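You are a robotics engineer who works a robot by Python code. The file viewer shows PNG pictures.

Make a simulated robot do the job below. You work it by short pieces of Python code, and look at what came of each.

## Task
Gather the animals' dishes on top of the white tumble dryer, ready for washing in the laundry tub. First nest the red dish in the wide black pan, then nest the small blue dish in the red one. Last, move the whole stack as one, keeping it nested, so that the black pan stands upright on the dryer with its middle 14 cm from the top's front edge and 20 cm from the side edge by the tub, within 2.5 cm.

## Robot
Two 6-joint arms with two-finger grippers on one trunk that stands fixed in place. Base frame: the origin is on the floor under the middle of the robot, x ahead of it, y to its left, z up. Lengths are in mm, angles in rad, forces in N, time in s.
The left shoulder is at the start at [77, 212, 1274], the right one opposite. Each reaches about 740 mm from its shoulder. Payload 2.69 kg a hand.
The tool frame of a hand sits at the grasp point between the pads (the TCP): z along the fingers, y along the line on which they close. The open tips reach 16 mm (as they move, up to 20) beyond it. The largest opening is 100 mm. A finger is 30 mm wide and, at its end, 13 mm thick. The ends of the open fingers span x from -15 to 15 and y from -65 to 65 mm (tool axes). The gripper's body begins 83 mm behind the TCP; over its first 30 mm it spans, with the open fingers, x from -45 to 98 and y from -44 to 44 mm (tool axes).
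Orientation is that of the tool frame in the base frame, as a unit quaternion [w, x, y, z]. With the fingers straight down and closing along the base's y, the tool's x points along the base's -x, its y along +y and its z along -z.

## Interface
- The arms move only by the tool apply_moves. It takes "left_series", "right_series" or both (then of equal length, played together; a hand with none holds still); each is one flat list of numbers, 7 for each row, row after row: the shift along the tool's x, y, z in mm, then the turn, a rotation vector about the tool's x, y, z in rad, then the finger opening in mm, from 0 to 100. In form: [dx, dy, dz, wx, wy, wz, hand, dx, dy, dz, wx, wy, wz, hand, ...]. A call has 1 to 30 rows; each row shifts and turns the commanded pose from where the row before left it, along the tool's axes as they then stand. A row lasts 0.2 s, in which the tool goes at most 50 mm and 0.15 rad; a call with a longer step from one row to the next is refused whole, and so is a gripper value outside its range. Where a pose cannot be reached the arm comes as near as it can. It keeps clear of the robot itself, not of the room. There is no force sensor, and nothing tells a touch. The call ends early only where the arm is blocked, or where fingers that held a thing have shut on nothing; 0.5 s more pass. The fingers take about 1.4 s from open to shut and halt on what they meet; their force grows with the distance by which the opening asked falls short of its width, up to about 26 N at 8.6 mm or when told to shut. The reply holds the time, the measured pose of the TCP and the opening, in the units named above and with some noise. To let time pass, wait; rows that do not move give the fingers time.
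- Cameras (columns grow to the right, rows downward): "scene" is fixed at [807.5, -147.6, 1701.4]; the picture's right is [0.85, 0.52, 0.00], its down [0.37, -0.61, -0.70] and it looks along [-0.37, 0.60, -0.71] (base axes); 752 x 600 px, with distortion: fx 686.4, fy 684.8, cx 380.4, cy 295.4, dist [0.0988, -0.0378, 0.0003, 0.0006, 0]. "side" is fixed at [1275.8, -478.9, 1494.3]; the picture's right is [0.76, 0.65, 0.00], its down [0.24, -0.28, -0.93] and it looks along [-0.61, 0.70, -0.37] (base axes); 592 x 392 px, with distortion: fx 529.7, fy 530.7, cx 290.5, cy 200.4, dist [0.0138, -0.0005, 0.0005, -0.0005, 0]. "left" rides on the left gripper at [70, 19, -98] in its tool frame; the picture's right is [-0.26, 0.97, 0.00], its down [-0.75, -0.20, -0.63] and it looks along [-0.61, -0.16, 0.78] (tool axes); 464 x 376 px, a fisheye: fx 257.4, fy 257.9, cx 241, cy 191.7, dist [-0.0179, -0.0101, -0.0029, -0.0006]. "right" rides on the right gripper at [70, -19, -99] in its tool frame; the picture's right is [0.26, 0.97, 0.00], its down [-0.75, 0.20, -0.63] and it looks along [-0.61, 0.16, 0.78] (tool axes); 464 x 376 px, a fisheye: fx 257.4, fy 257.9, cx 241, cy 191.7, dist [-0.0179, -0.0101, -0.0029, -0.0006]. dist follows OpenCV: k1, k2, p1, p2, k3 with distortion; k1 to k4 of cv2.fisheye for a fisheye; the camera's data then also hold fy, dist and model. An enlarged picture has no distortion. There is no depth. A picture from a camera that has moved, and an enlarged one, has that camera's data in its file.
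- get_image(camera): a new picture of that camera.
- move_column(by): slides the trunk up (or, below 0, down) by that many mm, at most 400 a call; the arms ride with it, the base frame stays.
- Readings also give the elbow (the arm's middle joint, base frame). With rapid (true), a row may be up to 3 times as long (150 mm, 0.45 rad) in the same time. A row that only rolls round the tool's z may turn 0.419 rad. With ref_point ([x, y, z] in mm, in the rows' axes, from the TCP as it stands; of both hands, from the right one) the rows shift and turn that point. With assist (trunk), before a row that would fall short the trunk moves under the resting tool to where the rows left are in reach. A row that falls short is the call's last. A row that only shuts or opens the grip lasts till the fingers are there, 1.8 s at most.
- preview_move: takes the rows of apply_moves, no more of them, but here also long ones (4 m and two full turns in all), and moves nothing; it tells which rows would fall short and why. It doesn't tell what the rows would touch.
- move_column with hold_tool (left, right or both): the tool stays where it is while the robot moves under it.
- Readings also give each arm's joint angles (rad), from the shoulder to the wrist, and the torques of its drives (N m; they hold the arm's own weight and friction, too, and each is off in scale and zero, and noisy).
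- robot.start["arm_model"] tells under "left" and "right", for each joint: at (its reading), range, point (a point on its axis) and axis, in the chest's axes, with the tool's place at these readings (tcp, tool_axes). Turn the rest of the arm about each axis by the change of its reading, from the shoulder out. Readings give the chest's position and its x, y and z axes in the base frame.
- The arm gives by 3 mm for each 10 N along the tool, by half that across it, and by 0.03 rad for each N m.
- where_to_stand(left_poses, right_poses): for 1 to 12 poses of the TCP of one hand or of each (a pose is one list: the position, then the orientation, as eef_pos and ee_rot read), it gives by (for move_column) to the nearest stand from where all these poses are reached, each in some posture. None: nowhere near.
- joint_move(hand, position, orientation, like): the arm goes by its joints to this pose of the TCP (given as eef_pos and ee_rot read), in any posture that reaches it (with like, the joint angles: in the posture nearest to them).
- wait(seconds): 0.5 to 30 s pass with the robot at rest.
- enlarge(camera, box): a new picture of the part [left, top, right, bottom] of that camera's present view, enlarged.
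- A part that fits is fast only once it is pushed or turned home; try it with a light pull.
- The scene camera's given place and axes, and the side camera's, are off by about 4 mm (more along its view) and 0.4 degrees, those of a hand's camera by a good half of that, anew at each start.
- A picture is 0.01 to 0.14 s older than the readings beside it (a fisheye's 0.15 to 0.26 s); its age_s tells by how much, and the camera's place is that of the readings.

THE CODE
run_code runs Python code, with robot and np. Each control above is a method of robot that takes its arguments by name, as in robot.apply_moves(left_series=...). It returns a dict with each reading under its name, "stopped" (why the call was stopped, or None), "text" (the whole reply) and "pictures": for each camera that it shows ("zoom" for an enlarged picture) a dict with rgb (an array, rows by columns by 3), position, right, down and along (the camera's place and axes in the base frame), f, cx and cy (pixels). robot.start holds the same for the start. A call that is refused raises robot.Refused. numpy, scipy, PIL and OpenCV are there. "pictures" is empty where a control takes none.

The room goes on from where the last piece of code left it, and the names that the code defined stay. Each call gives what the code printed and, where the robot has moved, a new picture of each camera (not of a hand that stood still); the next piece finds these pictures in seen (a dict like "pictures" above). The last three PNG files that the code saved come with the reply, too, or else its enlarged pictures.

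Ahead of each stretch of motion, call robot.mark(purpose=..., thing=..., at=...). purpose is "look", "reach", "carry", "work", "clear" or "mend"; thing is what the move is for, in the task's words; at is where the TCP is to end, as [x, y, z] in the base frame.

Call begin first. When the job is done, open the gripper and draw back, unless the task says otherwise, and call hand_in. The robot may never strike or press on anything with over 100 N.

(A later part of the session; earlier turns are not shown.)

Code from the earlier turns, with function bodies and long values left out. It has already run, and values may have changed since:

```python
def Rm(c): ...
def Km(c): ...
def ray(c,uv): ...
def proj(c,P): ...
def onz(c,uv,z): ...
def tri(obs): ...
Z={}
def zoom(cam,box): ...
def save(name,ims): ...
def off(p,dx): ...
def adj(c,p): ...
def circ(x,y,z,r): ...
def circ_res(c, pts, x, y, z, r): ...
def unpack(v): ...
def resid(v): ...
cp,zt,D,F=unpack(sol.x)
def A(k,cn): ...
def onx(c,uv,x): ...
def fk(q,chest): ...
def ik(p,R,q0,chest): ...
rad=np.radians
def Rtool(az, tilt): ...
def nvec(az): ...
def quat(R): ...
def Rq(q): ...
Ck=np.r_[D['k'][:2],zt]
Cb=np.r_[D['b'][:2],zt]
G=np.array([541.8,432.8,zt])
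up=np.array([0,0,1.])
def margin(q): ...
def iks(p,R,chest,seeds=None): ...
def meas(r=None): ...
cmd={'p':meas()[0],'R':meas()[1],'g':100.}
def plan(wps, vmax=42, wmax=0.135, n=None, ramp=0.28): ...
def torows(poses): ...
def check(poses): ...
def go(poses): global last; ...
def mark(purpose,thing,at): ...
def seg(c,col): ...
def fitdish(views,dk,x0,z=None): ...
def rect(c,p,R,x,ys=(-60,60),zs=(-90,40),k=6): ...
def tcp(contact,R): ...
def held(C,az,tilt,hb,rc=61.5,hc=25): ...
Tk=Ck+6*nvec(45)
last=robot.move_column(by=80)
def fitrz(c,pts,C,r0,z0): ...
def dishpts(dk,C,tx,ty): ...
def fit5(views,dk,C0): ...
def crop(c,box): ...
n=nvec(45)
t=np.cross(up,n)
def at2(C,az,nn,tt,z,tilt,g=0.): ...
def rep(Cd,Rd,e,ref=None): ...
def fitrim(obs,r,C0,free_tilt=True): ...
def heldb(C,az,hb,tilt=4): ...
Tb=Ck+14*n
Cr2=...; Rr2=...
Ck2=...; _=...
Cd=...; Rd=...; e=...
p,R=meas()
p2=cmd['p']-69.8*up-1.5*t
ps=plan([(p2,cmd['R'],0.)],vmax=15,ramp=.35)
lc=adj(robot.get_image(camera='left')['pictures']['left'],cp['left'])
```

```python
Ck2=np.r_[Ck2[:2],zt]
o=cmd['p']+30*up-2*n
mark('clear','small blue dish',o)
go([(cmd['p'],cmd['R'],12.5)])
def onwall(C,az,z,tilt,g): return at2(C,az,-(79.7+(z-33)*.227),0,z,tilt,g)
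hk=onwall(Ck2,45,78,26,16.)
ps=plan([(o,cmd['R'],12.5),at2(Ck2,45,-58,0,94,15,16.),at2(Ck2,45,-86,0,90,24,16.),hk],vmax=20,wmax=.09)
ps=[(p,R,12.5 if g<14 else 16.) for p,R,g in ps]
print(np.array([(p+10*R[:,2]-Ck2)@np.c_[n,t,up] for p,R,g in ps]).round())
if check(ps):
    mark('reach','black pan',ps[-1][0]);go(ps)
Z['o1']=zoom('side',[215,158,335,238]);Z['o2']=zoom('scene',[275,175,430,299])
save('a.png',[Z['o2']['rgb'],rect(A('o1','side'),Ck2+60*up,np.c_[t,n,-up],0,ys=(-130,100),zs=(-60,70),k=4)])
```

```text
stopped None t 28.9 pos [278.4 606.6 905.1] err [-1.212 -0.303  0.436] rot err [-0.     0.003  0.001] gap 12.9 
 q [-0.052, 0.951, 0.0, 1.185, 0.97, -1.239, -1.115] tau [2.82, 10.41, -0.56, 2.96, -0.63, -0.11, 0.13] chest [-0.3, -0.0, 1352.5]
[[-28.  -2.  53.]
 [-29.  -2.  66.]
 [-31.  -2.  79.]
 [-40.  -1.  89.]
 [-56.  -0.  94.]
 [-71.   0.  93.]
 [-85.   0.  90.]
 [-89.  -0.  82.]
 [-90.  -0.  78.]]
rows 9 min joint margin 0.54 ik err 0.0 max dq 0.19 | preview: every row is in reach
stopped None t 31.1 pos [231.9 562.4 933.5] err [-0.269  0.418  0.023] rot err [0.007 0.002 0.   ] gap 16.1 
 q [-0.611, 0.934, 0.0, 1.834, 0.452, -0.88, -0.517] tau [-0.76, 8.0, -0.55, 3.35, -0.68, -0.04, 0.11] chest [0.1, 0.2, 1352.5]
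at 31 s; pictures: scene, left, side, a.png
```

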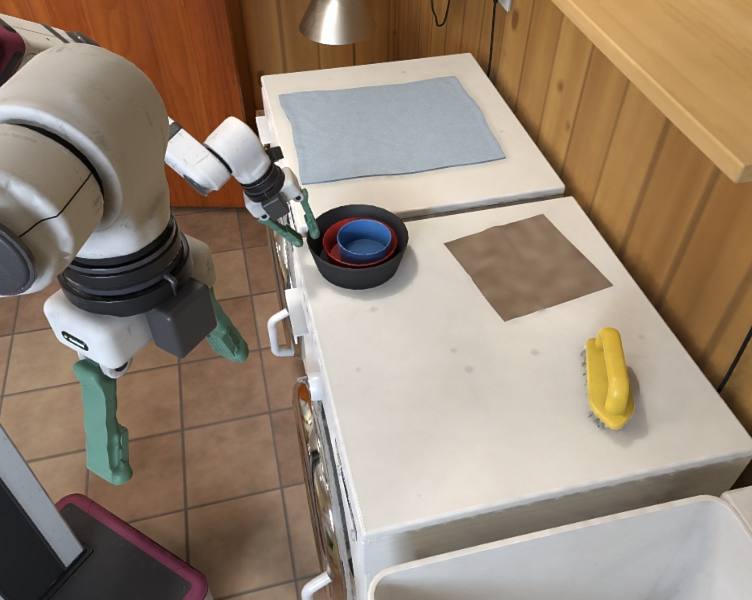

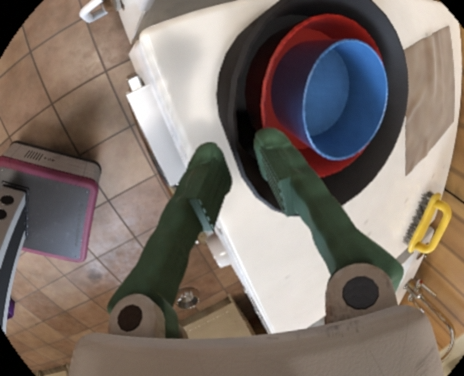

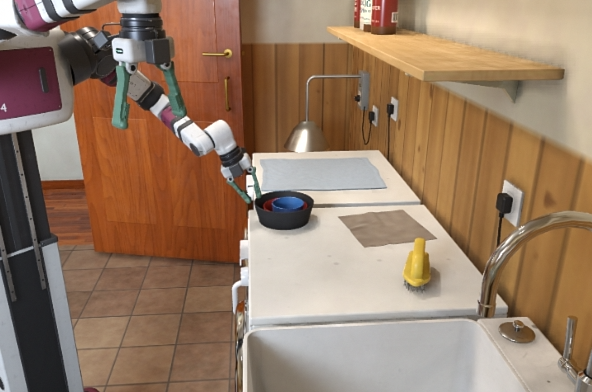

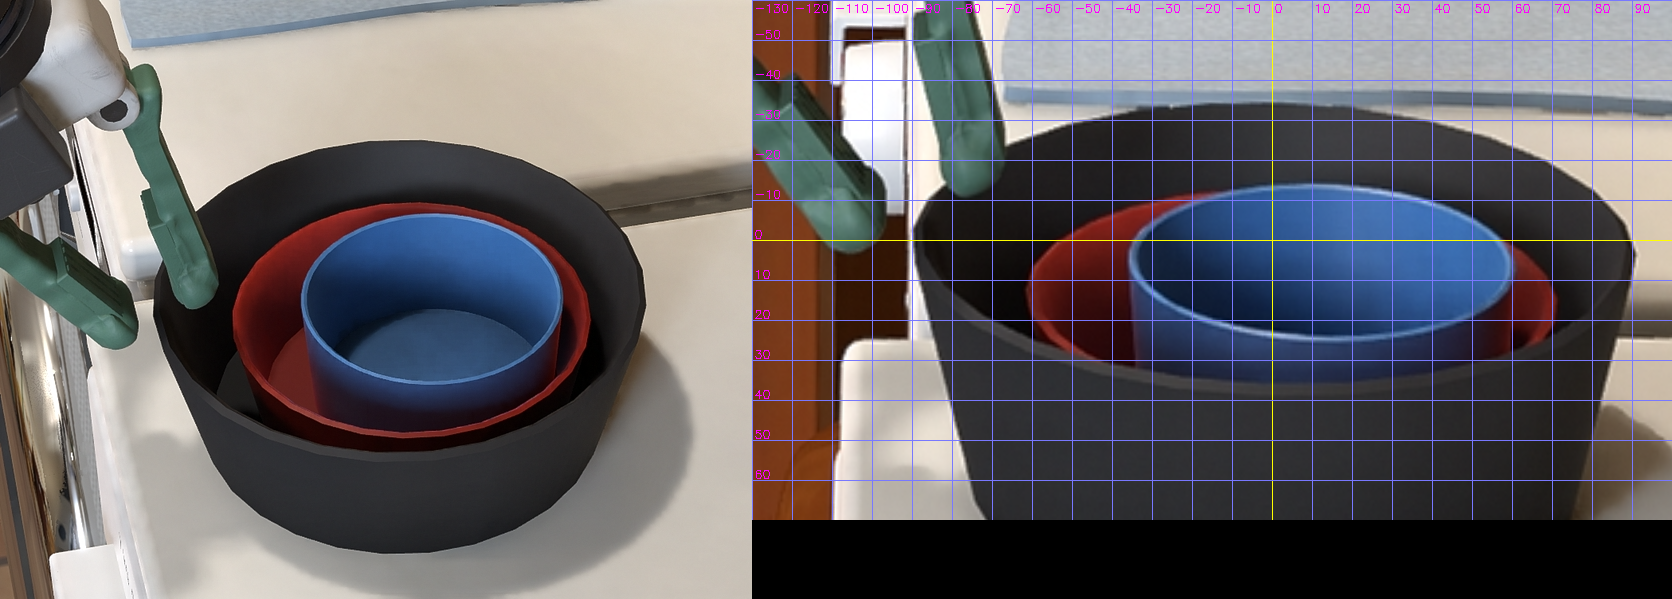

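```python
gk=onwall(Ck2-1.0*n,45,34,26,13.)
ps=plan([gk],vmax=11,ramp=.35);ps=[(p,R,13.) for p,R,g in ps]
mark('reach','black pan',gk[0]);go(ps)
Z['o1']=zoom('side',[215,158,335,238]);Z['o2']=zoom('scene',[275,175,430,299])
save('a.png',[Z['o2']['rgb'],rect(A('o1','side'),Ck2+60*up,np.c_[t,n,-up],0,ys=(-130,100),zs=(-60,70),k=4)])
```

```text
stopped None t 32.7 pos [238.1 566.7 897.7] err [-0.424 -1.638  8.223] rot err [-0.017  0.001  0.007] gap 14.2 
 q [-0.49, 0.792, 0.0, 1.648, 0.405, -0.827, -0.661] tau [-2.6, 2.53, -0.55, 1.38, 1.15, -0.86, 0.13] chest [-3.4, -3.6, 1352.1]
at 33 s; pictures: scene, right, left, side, a.png
```

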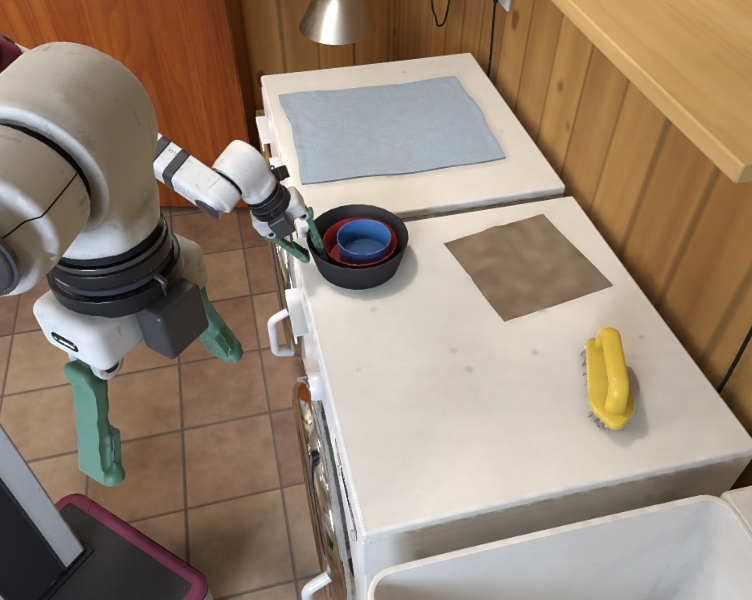

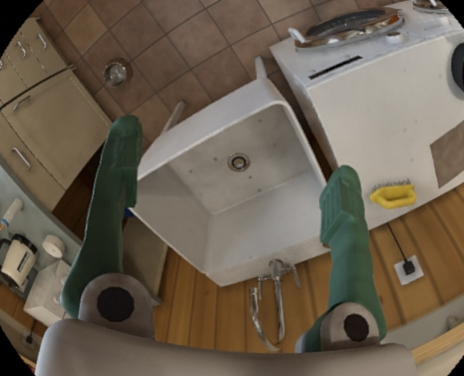

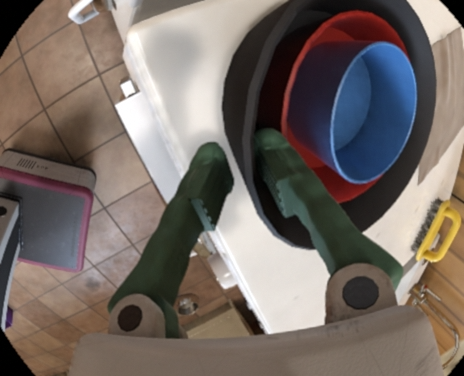

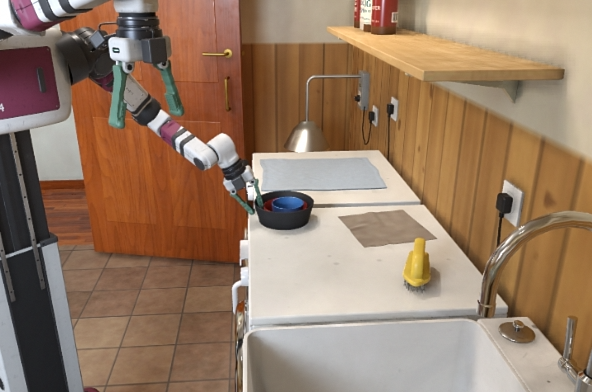

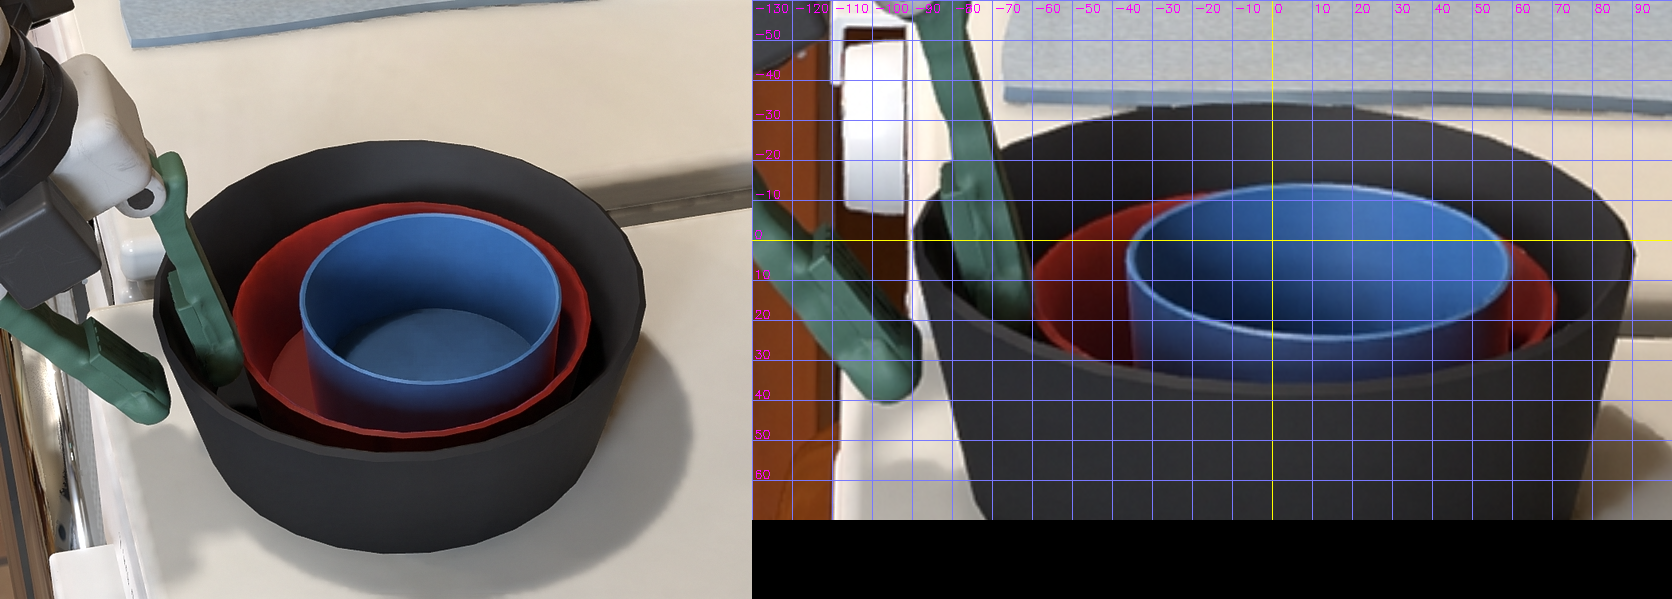

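```python
gk=onwall(Ck2-0.7*n,45,43.5,26,13.)
mark('mend','black pan',gk[0]);go(plan([gk],vmax=11,n=2))
p,R=meas();print('contact',(p+10*R[:,2]-Ck2)@np.c_[n,t,up])
if np.linalg.norm(p-cmd['p'])<3:
    mark('reach','black pan',gk[0]);go([(cmd['p'],cmd['R'],0.)])
Z['o1']=zoom('side',[215,158,335,238]);Z['o2']=zoom('scene',[275,175,430,299])
save('a.png',[Z['o2']['rgb'],rect(A('o1','side'),Ck2+60*up,np.c_[t,n,-up],0,ys=(-130,100),zs=(-60,70),k=4)])
```

```text
stopped None t 33.6 pos [236.  567.3 898.1] err [-1.211  0.275 -0.877] rot err [ 0.001 -0.002 -0.   ] gap 12.9 
 q [-0.511, 0.812, 0.0, 1.679, 0.422, -0.843, -0.644] tau [-0.81, 8.24, -0.59, 3.79, -0.75, -0.01, 0.12] chest [-0.5, -0.7, 1353.8]
contact [-83.453   1.027  42.62 ]
stopped None t 34.4 pos [237.9 566.6 899.5] err [ 0.689 -0.425  0.523] rot err [0.002 0.003 0.005] gap 5.1 
 q [-0.508, 0.813, 0.0, 1.682, 0.422, -0.85, -0.648] tau [-1.63, 6.47, -0.55, 3.15, -0.45, -0.05, 0.31] chest [1.0, 0.6, 1352.5]
at 34 s; pictures: scene, right, left, side, a.png
```

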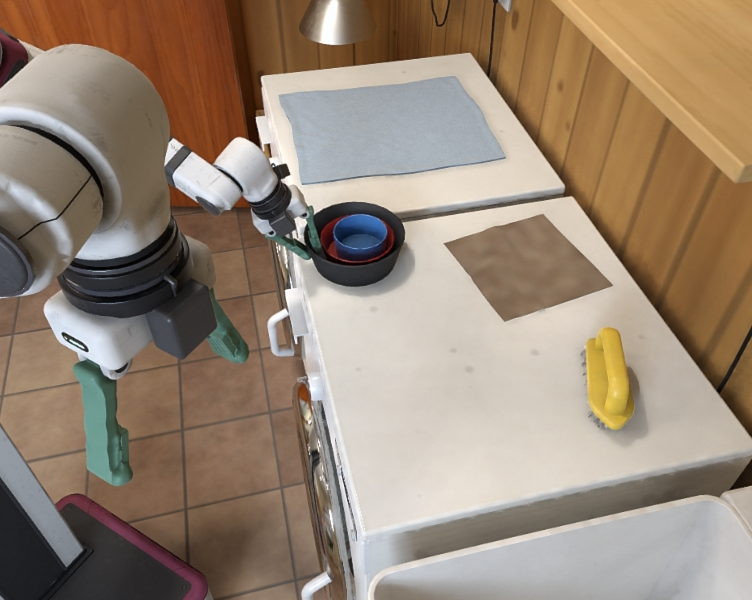

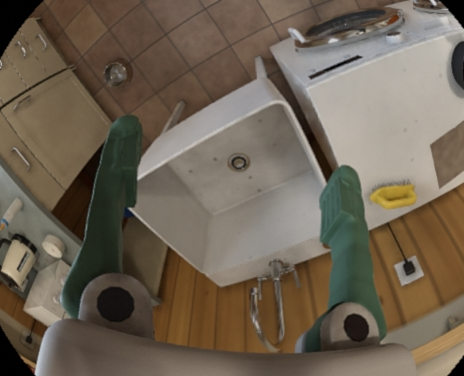

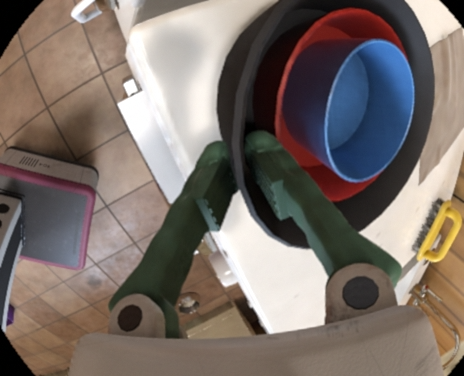

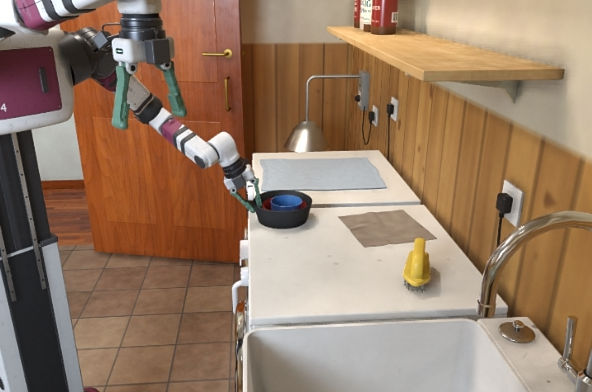

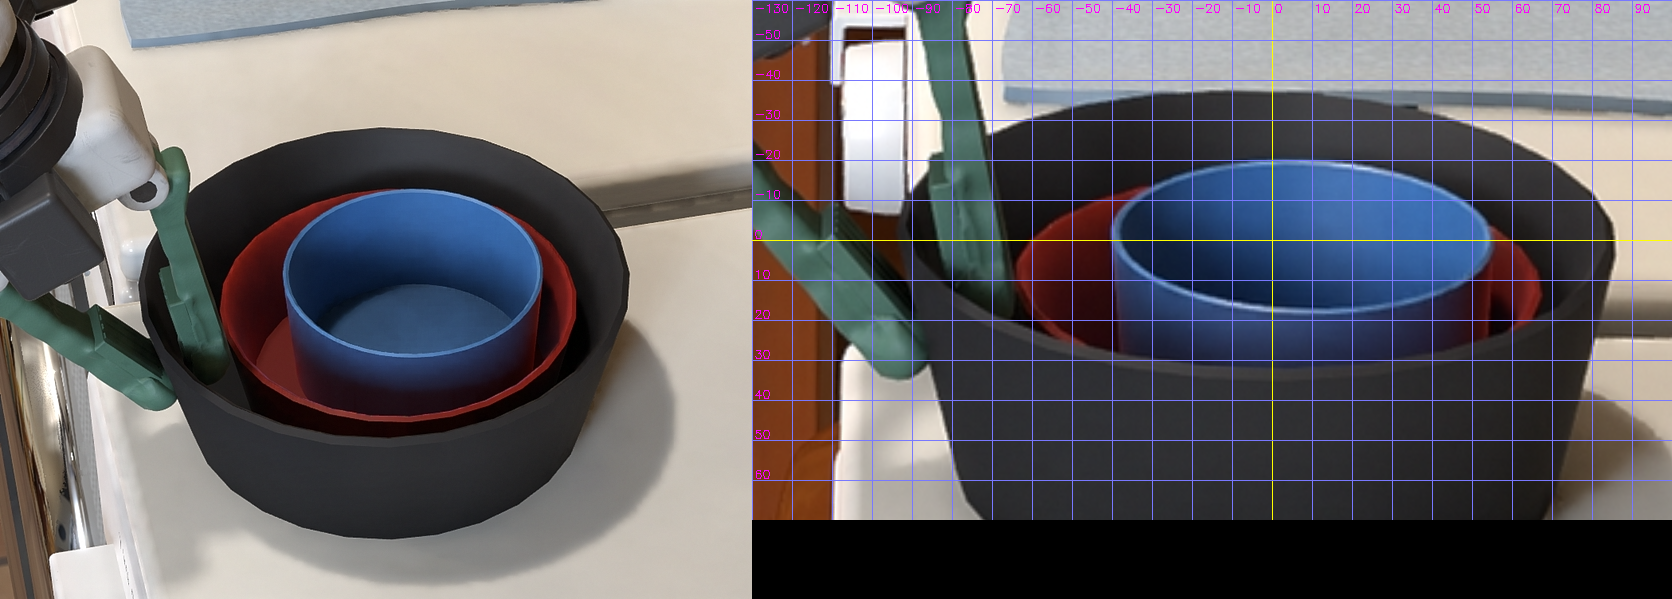

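```python
p,R=meas();con0=cmd['p']+10*cmd['R'][:,2]
rc=80.0
def heldk(C,hb,tilt=24.5): return at2(C,45,-rc,0,43+hb,tilt)
Cs=np.r_[(con0+rc*n)[:2],zt]
ps=plan([heldk(Cs,18),heldk(Cs+(G-Cs)*.15,32),heldk(Cs+(G-Cs)*.85,32),heldk(G,18)],vmax=26,ramp=.3)
if check(ps):
    mark('carry','stack of dishes',ps[-1][0]);go(ps)
    Z['o1']=zoom('side',[240,205,366,300]);Z['o2']=zoom('scene',[335,295,505,445])
    save('a.png',[Z['o1']['rgb'],Z['o2']['rgb']])
```

```text
rows 19 min joint margin 0.55 ik err 0.0 max dq 0.09 | preview: every row is in reach
stopped None t 38.5 pos [482.9 373.5 917.1] err [0.601 0.201 0.512] rot err [-0.004 -0.     0.001] gap 5.4 
 q [0.29, 0.204, 0.0, 1.382, -0.112, -1.374, -0.723] tau [9.07, 3.43, -0.53, 6.93, -1.15, 0.39, 0.02] chest [0.2, 0.8, 1353.0]
at 39 s; pictures: scene, left, side, a.png
```

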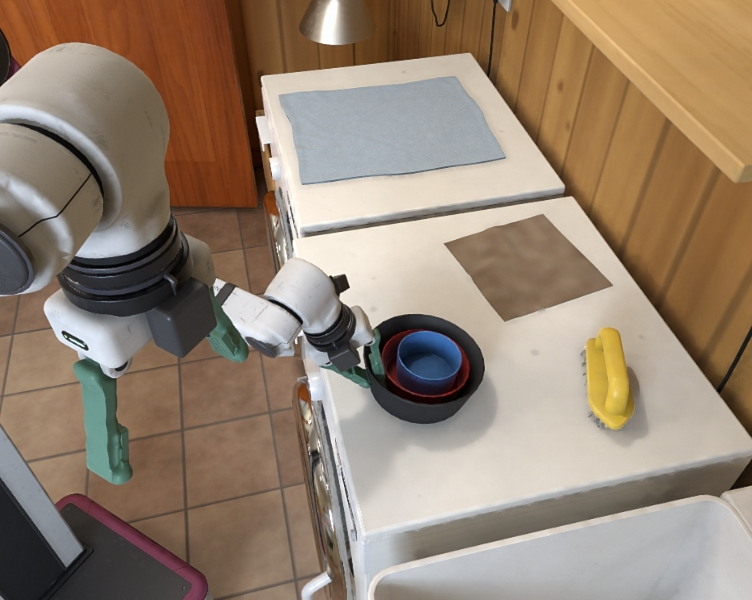

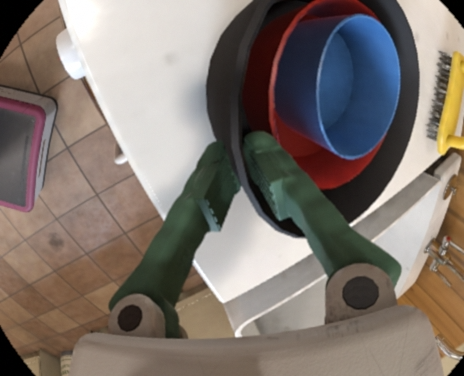

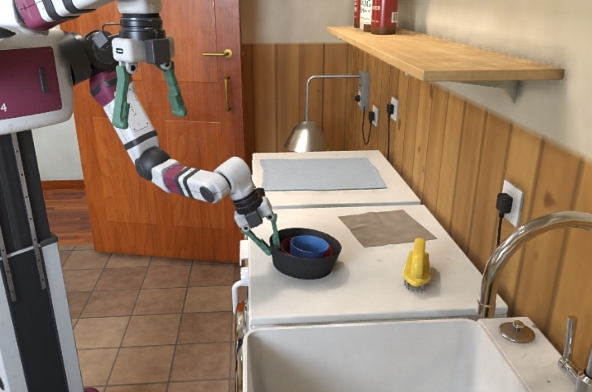

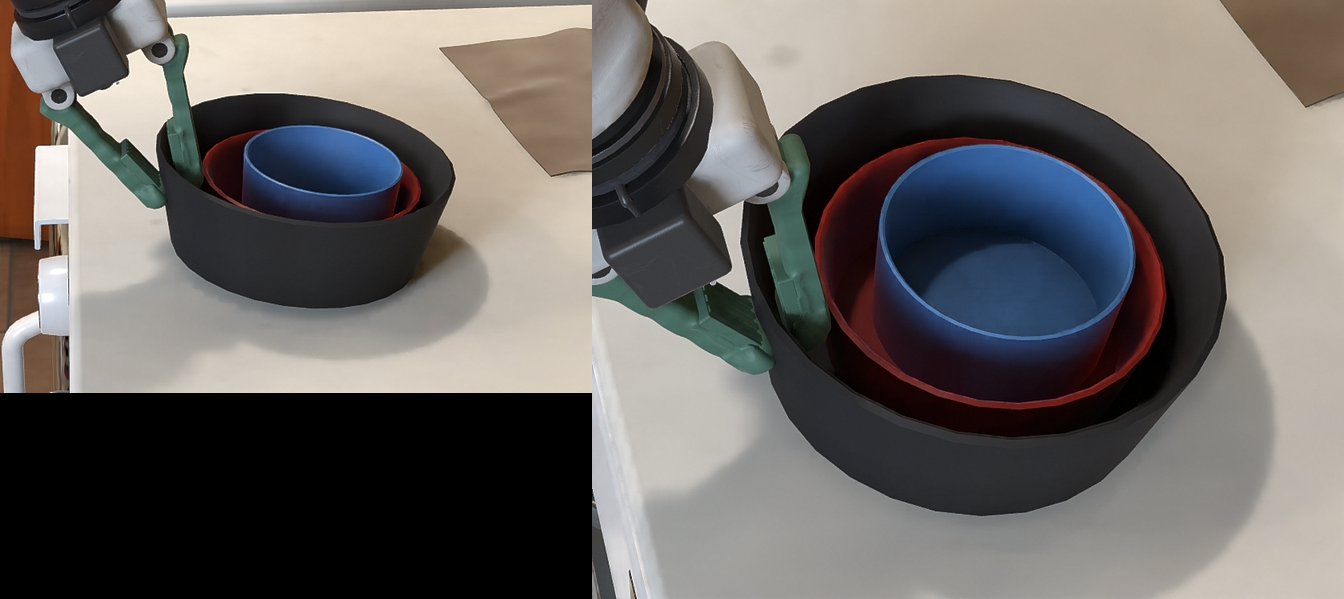

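```python
Cd,Rd,e=fitrim([(A('o1','side'),[(156,145),(163,126),(200,103),(260,93),(330,98),(395,119),(435,145),(455,178),(440,200),(390,218),(335,223),(270,217),(210,196),(170,168)]),
 (A('o2','scene'),off([(741,240),(746,200),(795,123),(865,85),(910,76),(960,75),(1010,81),(1110,117),(1185,181),(1224,260),(1226,302),(1197,378),(1120,430),(1015,446),(905,428),(812,372),(752,292)],592))],89.8,G+70*up)
Cbot=Cd-59.9*Rd[:,2];rep(Cbot,Rd,e,ref=G)
p,R=meas();con=p+10*R[:,2]
cin=Rd.T@(con-Cbot)@np.c_[n,t,up];print('contact in pan',cin,'contact rel goal',(con-G)@np.c_[n,t,up])
print('far edge',(Cbot+Rd@(76.2*n)-G)@np.c_[n,t,up])
# top view for the edges
c0_=np.array([585,192,zt-1.]);u=np.array([-.708,.706,0]);v=np.array([.706,.708,0])
Z['e1']=zoom('scene',[290,220,752,590]);Z['e2']=zoom('side',[225,180,525,380])
save('a.png',[rect(A(k,cn),c0_,np.c_[up,v,-u],0,ys=(-40,280),zs=(-320,40),k=2) for k,cn in(('e1','scene'),('e2','side'))]+[rect(adj(seen['left'],cp['left']),c0_,np.c_[up,v,-u],0,ys=(-40,280),zs=(-320,40),k=2)])
```

```text
rel (n,t,z) -6.4 7.1 10.7 tilt 6.4 0.9 err 2.40
contact in pan [-78.208  -8.106  42.206] contact rel goal [-79.392  -0.284  61.53 ]
far edge [69.318  7.059  2.199]
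at 39 s; pictures: a.png
```

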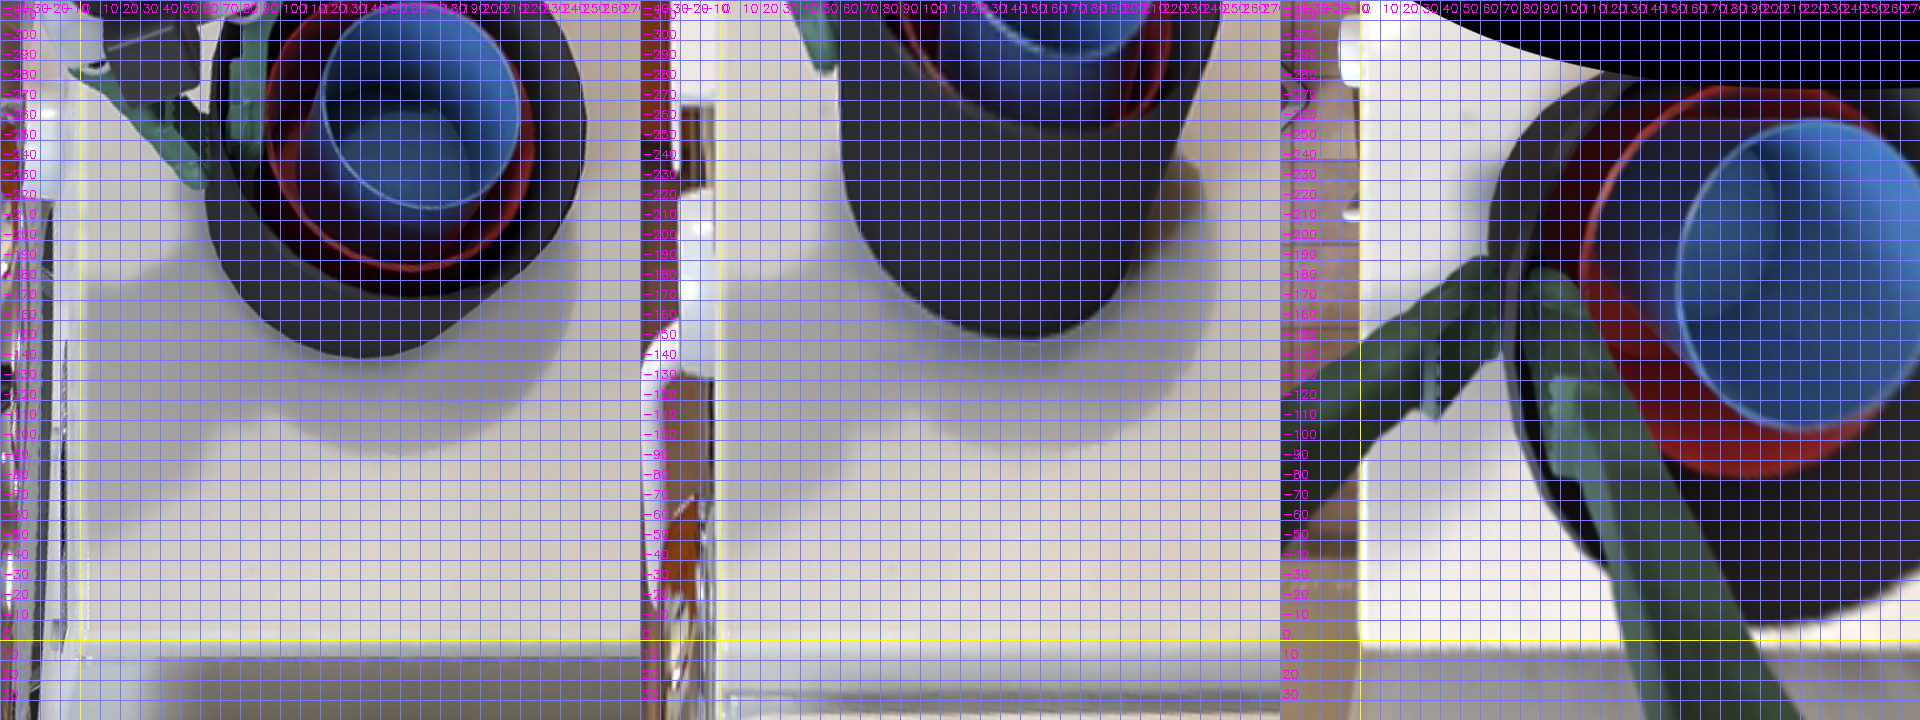

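```python
ps=plan([at2(G,45,-80,-9.5,55,29.5),at2(G,45,-80,-10.5,41.8,29.5)],vmax=7,wmax=.04)
if check(ps):
    mark('carry','stack of dishes',ps[-1][0]);go(ps)
    Z['o1']=zoom('side',[240,205,366,300]);Z['o2']=zoom('scene',[335,295,505,445])
    save('a.png',[Z['o1']['rgb'],Z['o2']['rgb']])
    save('b.png',[rect(A('o1','side'),G-3*t+60*up,np.c_[t,n,-up],0,ys=(-130,100),zs=(-60,100),k=4)])
```

```text
rows 6 min joint margin 0.54 ik err 0.0 max dq 0.06 | preview: every row is in reach
stopped None t 40.1 pos [488.3 365.8 899. ] err [-0.874  0.475  2.008] rot err [-0.008  0.002  0.001] gap 5.4 
 q [0.278, 0.14, 0.0, 1.281, -0.26, -1.21, -0.667] tau [6.87, 2.03, -0.57, 5.43, -0.63, 0.0, 0.08] chest [-0.5, -0.5, 1353.1]
at 40 s; pictures: scene, left, side, a.png, b.png
```

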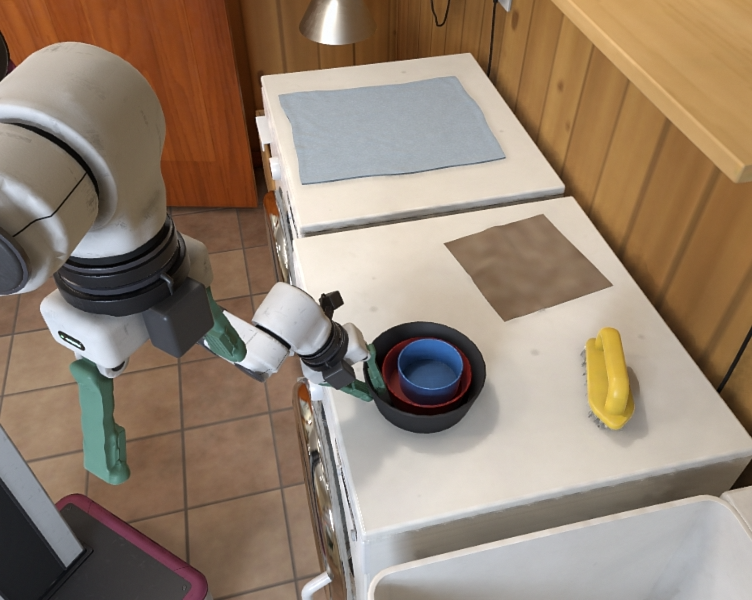

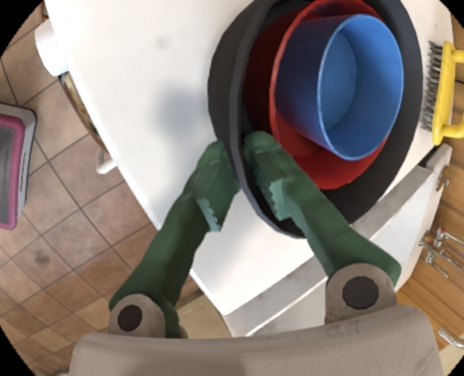

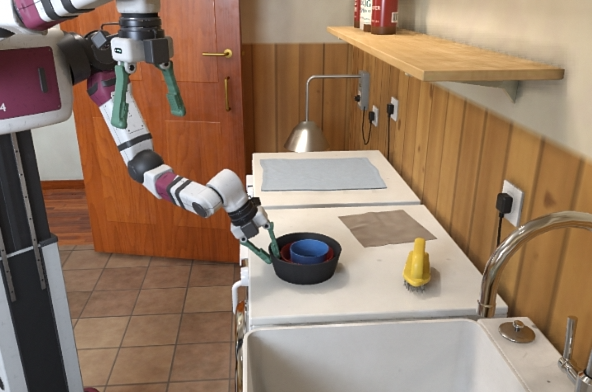

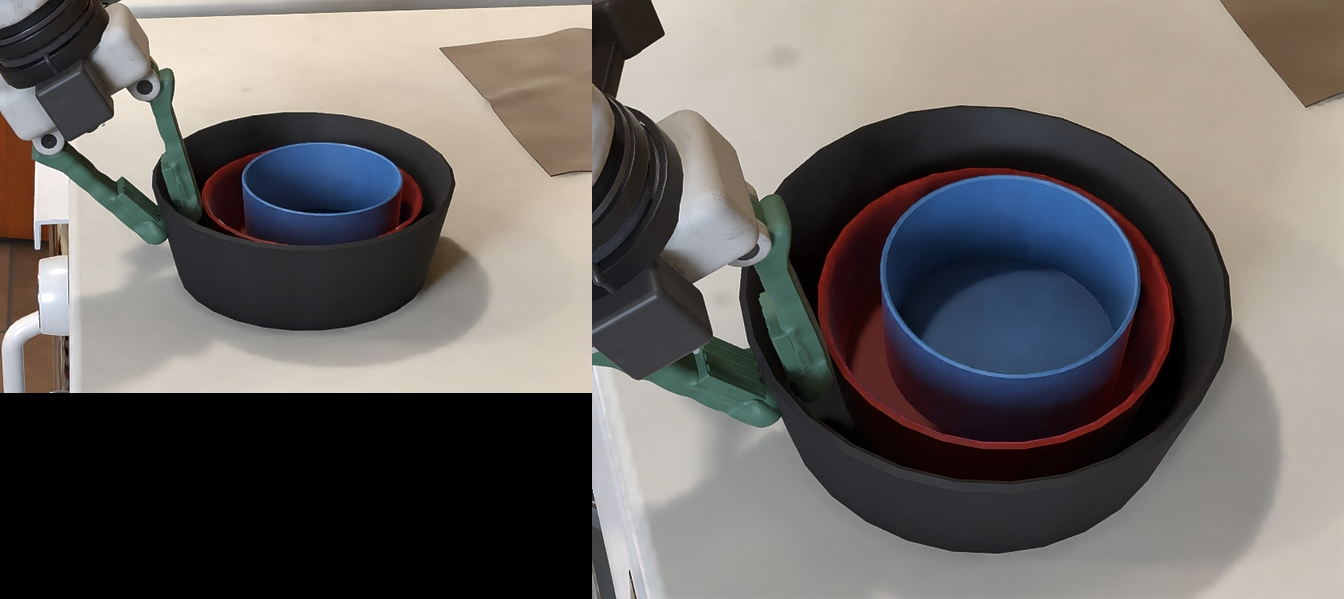

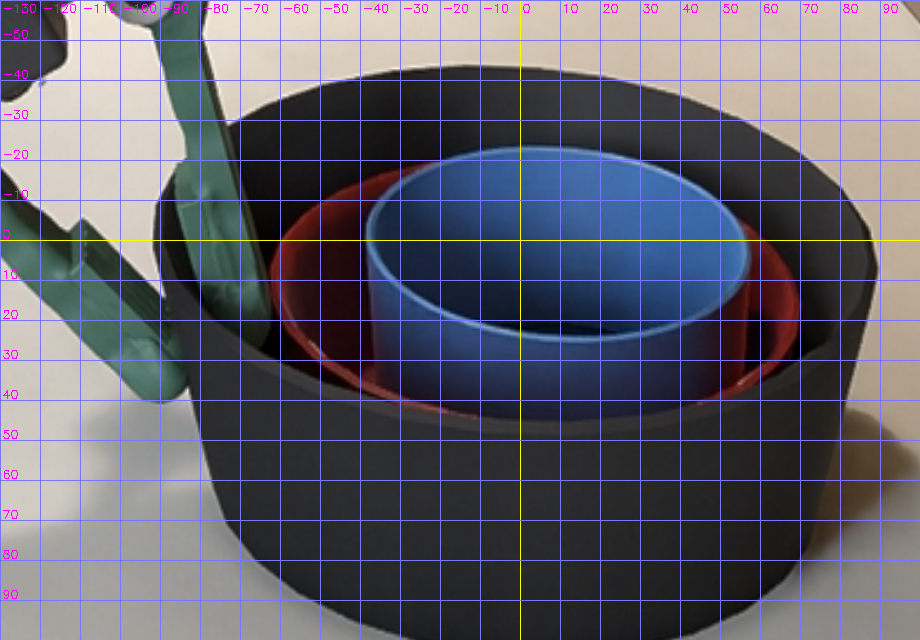

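```python
pA=cmd['p'].copy();RA=cmd['R']
w=up*np.cos(rad(13))-n*np.sin(rad(13))
endp=pA+165*up-62*n
mark('clear','stack of dishes',endp)
go([(pA,RA,13.)])
ps=plan([(pA+22*w,RA,13.),(pA+45*w,RA,13.),(pA+75*w-3*n,RA,16.),(endp,RA,100.)],vmax=26,ramp=.35)
ps=[(p,R,13. if g<18 else 100.) for p,R,g in ps]
print(np.array([np.r_[(p-pA)@np.c_[n,t,up],g] for p,R,g in ps]).round())
if last['left_finger_gap']>10 and check(ps): go(ps)
Z['o1']=zoom('side',[250,215,364,291]);Z['o2']=zoom('scene',[350,312,505,440])
save('a.png',[Z['o1']['rgb'],Z['o2']['rgb']])
```

```text
stopped None t 40.8 pos [487.9 365.5 896.8] err [-1.274  0.175 -0.192] rot err [0.002 0.004 0.003] gap 12.9 
 q [0.279, 0.141, 0.0, 1.278, -0.251, -1.211, -0.67] tau [7.7, 2.61, -0.51, 5.65, -0.94, 0.19, 0.11] chest [0.1, -0.6, 1352.3]
[[ -1.  -0.   3.  13.]
 [ -3.  -0.  13.  13.]
 [ -6.  -0.  28.  13.]
 [-12.  -0.  50.  13.]
 [-20.  -0.  73.  13.]
 [-29.  -0.  96. 100.]
 [-39.  -0. 119. 100.]
 [-48.  -0. 139. 100.]
 [-56.  -0. 154. 100.]
 [-60.  -0. 162. 100.]
 [-62.  -0. 165. 100.]]
rows 11 min joint margin 0.08 ik err 0.0 max dq 0.11 | preview: every row is in reach
stopped None t 43.5 pos [ 445.5  320.4 1060.9] err [ 0.167 -1.084 -1.092] rot err [-0.     0.003  0.003] gap 99.8 
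 q [0.316, 0.047, 0.0, 1.986, -0.354, -1.922, -0.885] tau [7.75, 1.87, -0.45, 5.06, -0.66, 0.12, 0.08] chest [-0.3, -0.8, 1352.3]
at 43 s; pictures: scene, left, side, a.png
```

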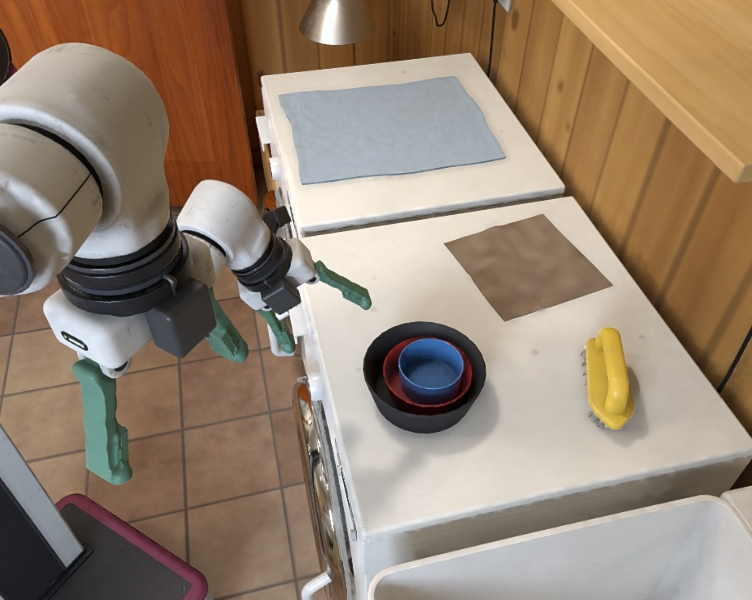

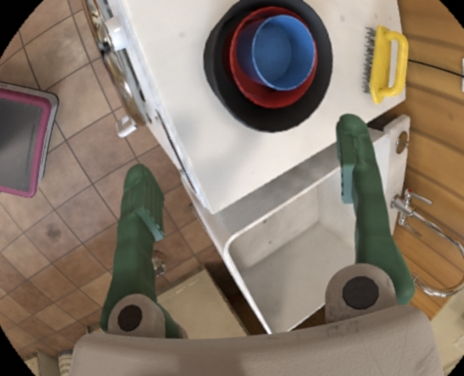

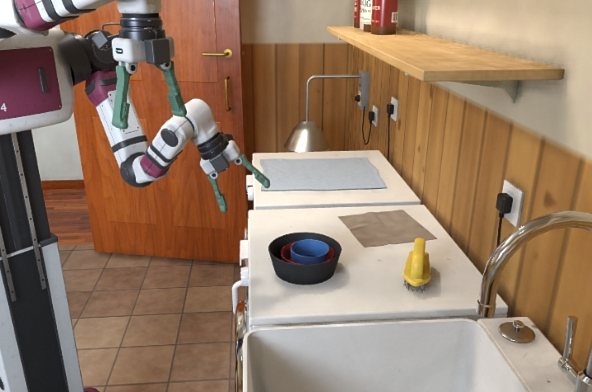

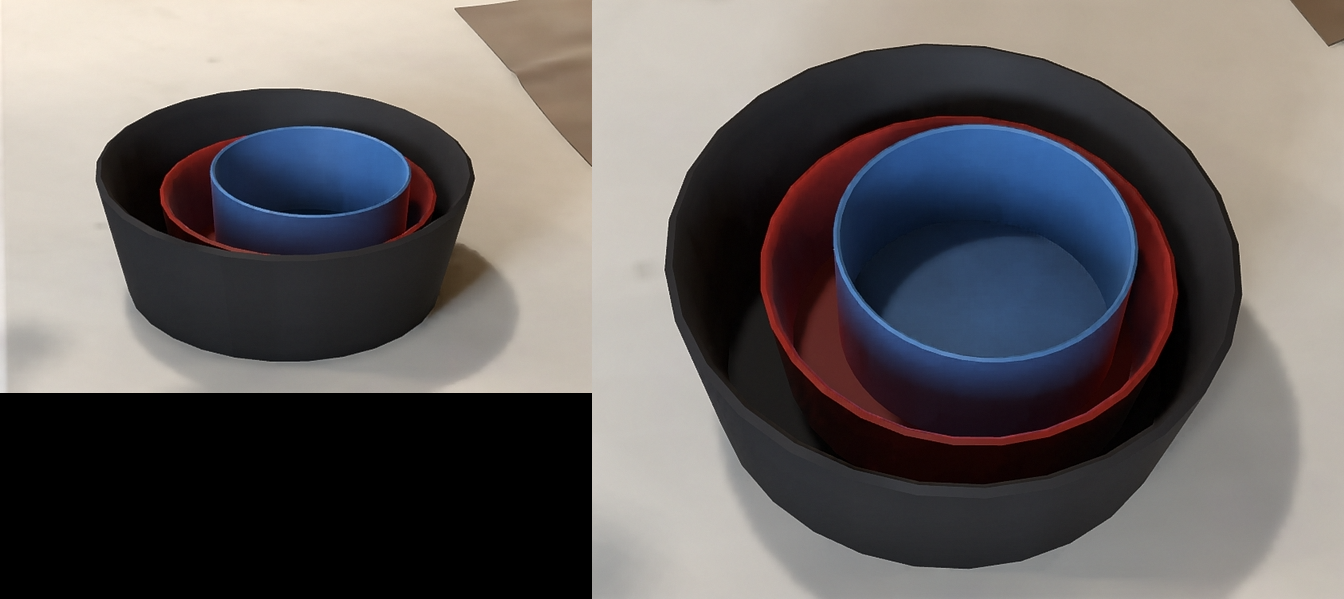

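```python
Cd,Rd,e=fitrim([(A('o1','side'),[(96,178),(110,140),(170,104),(285,88),(400,104),(455,138),(474,178),(440,227),(370,254),(290,261),(200,253),(125,222)]),
 (A('o2','scene'),off([(665,268),(667,217),(688,167),(765,89),(868,52),(925,44),(985,47),(1100,78),(1195,147),(1238,243),(1241,293),(1205,393),(1110,470),(988,497),(855,477),(740,409),(676,319)],592))],89.8,G+60*up)
Cbot=Cd-59.9*Rd[:,2];rep(Cbot,Rd,e,ref=G)
print('from front edge %.0f, from tub side edge %.0f'%((Cbot-c0_)@v+1,(Cbot-c0_)@u+3))
lc=adj(seen['left'],cp['left'])
print('edge points in hand camera (v,u)',(onz(lc,[(212,212),(275,177),(335,143),(400,103),(180,145),(150,80)],zt-2)-c0_)@np.c_[v,u])
```

```text
rel (n,t,z) -1.2 -1.0 0.5 tilt -0.4 -0.6 err 1.73
from front edge 140, from tub side edge 203
edge points in hand camera (v,u) [[  2.354   4.656]
 [125.226   0.846]
 [274.989  -2.814]
 [543.361  -1.098]
 [  0.717 130.278]
 [ -1.844 225.866]]
at 43 s; pictures: none, as the robot has not moved
```

Request:
hand_in()

```text
Handed in.
```

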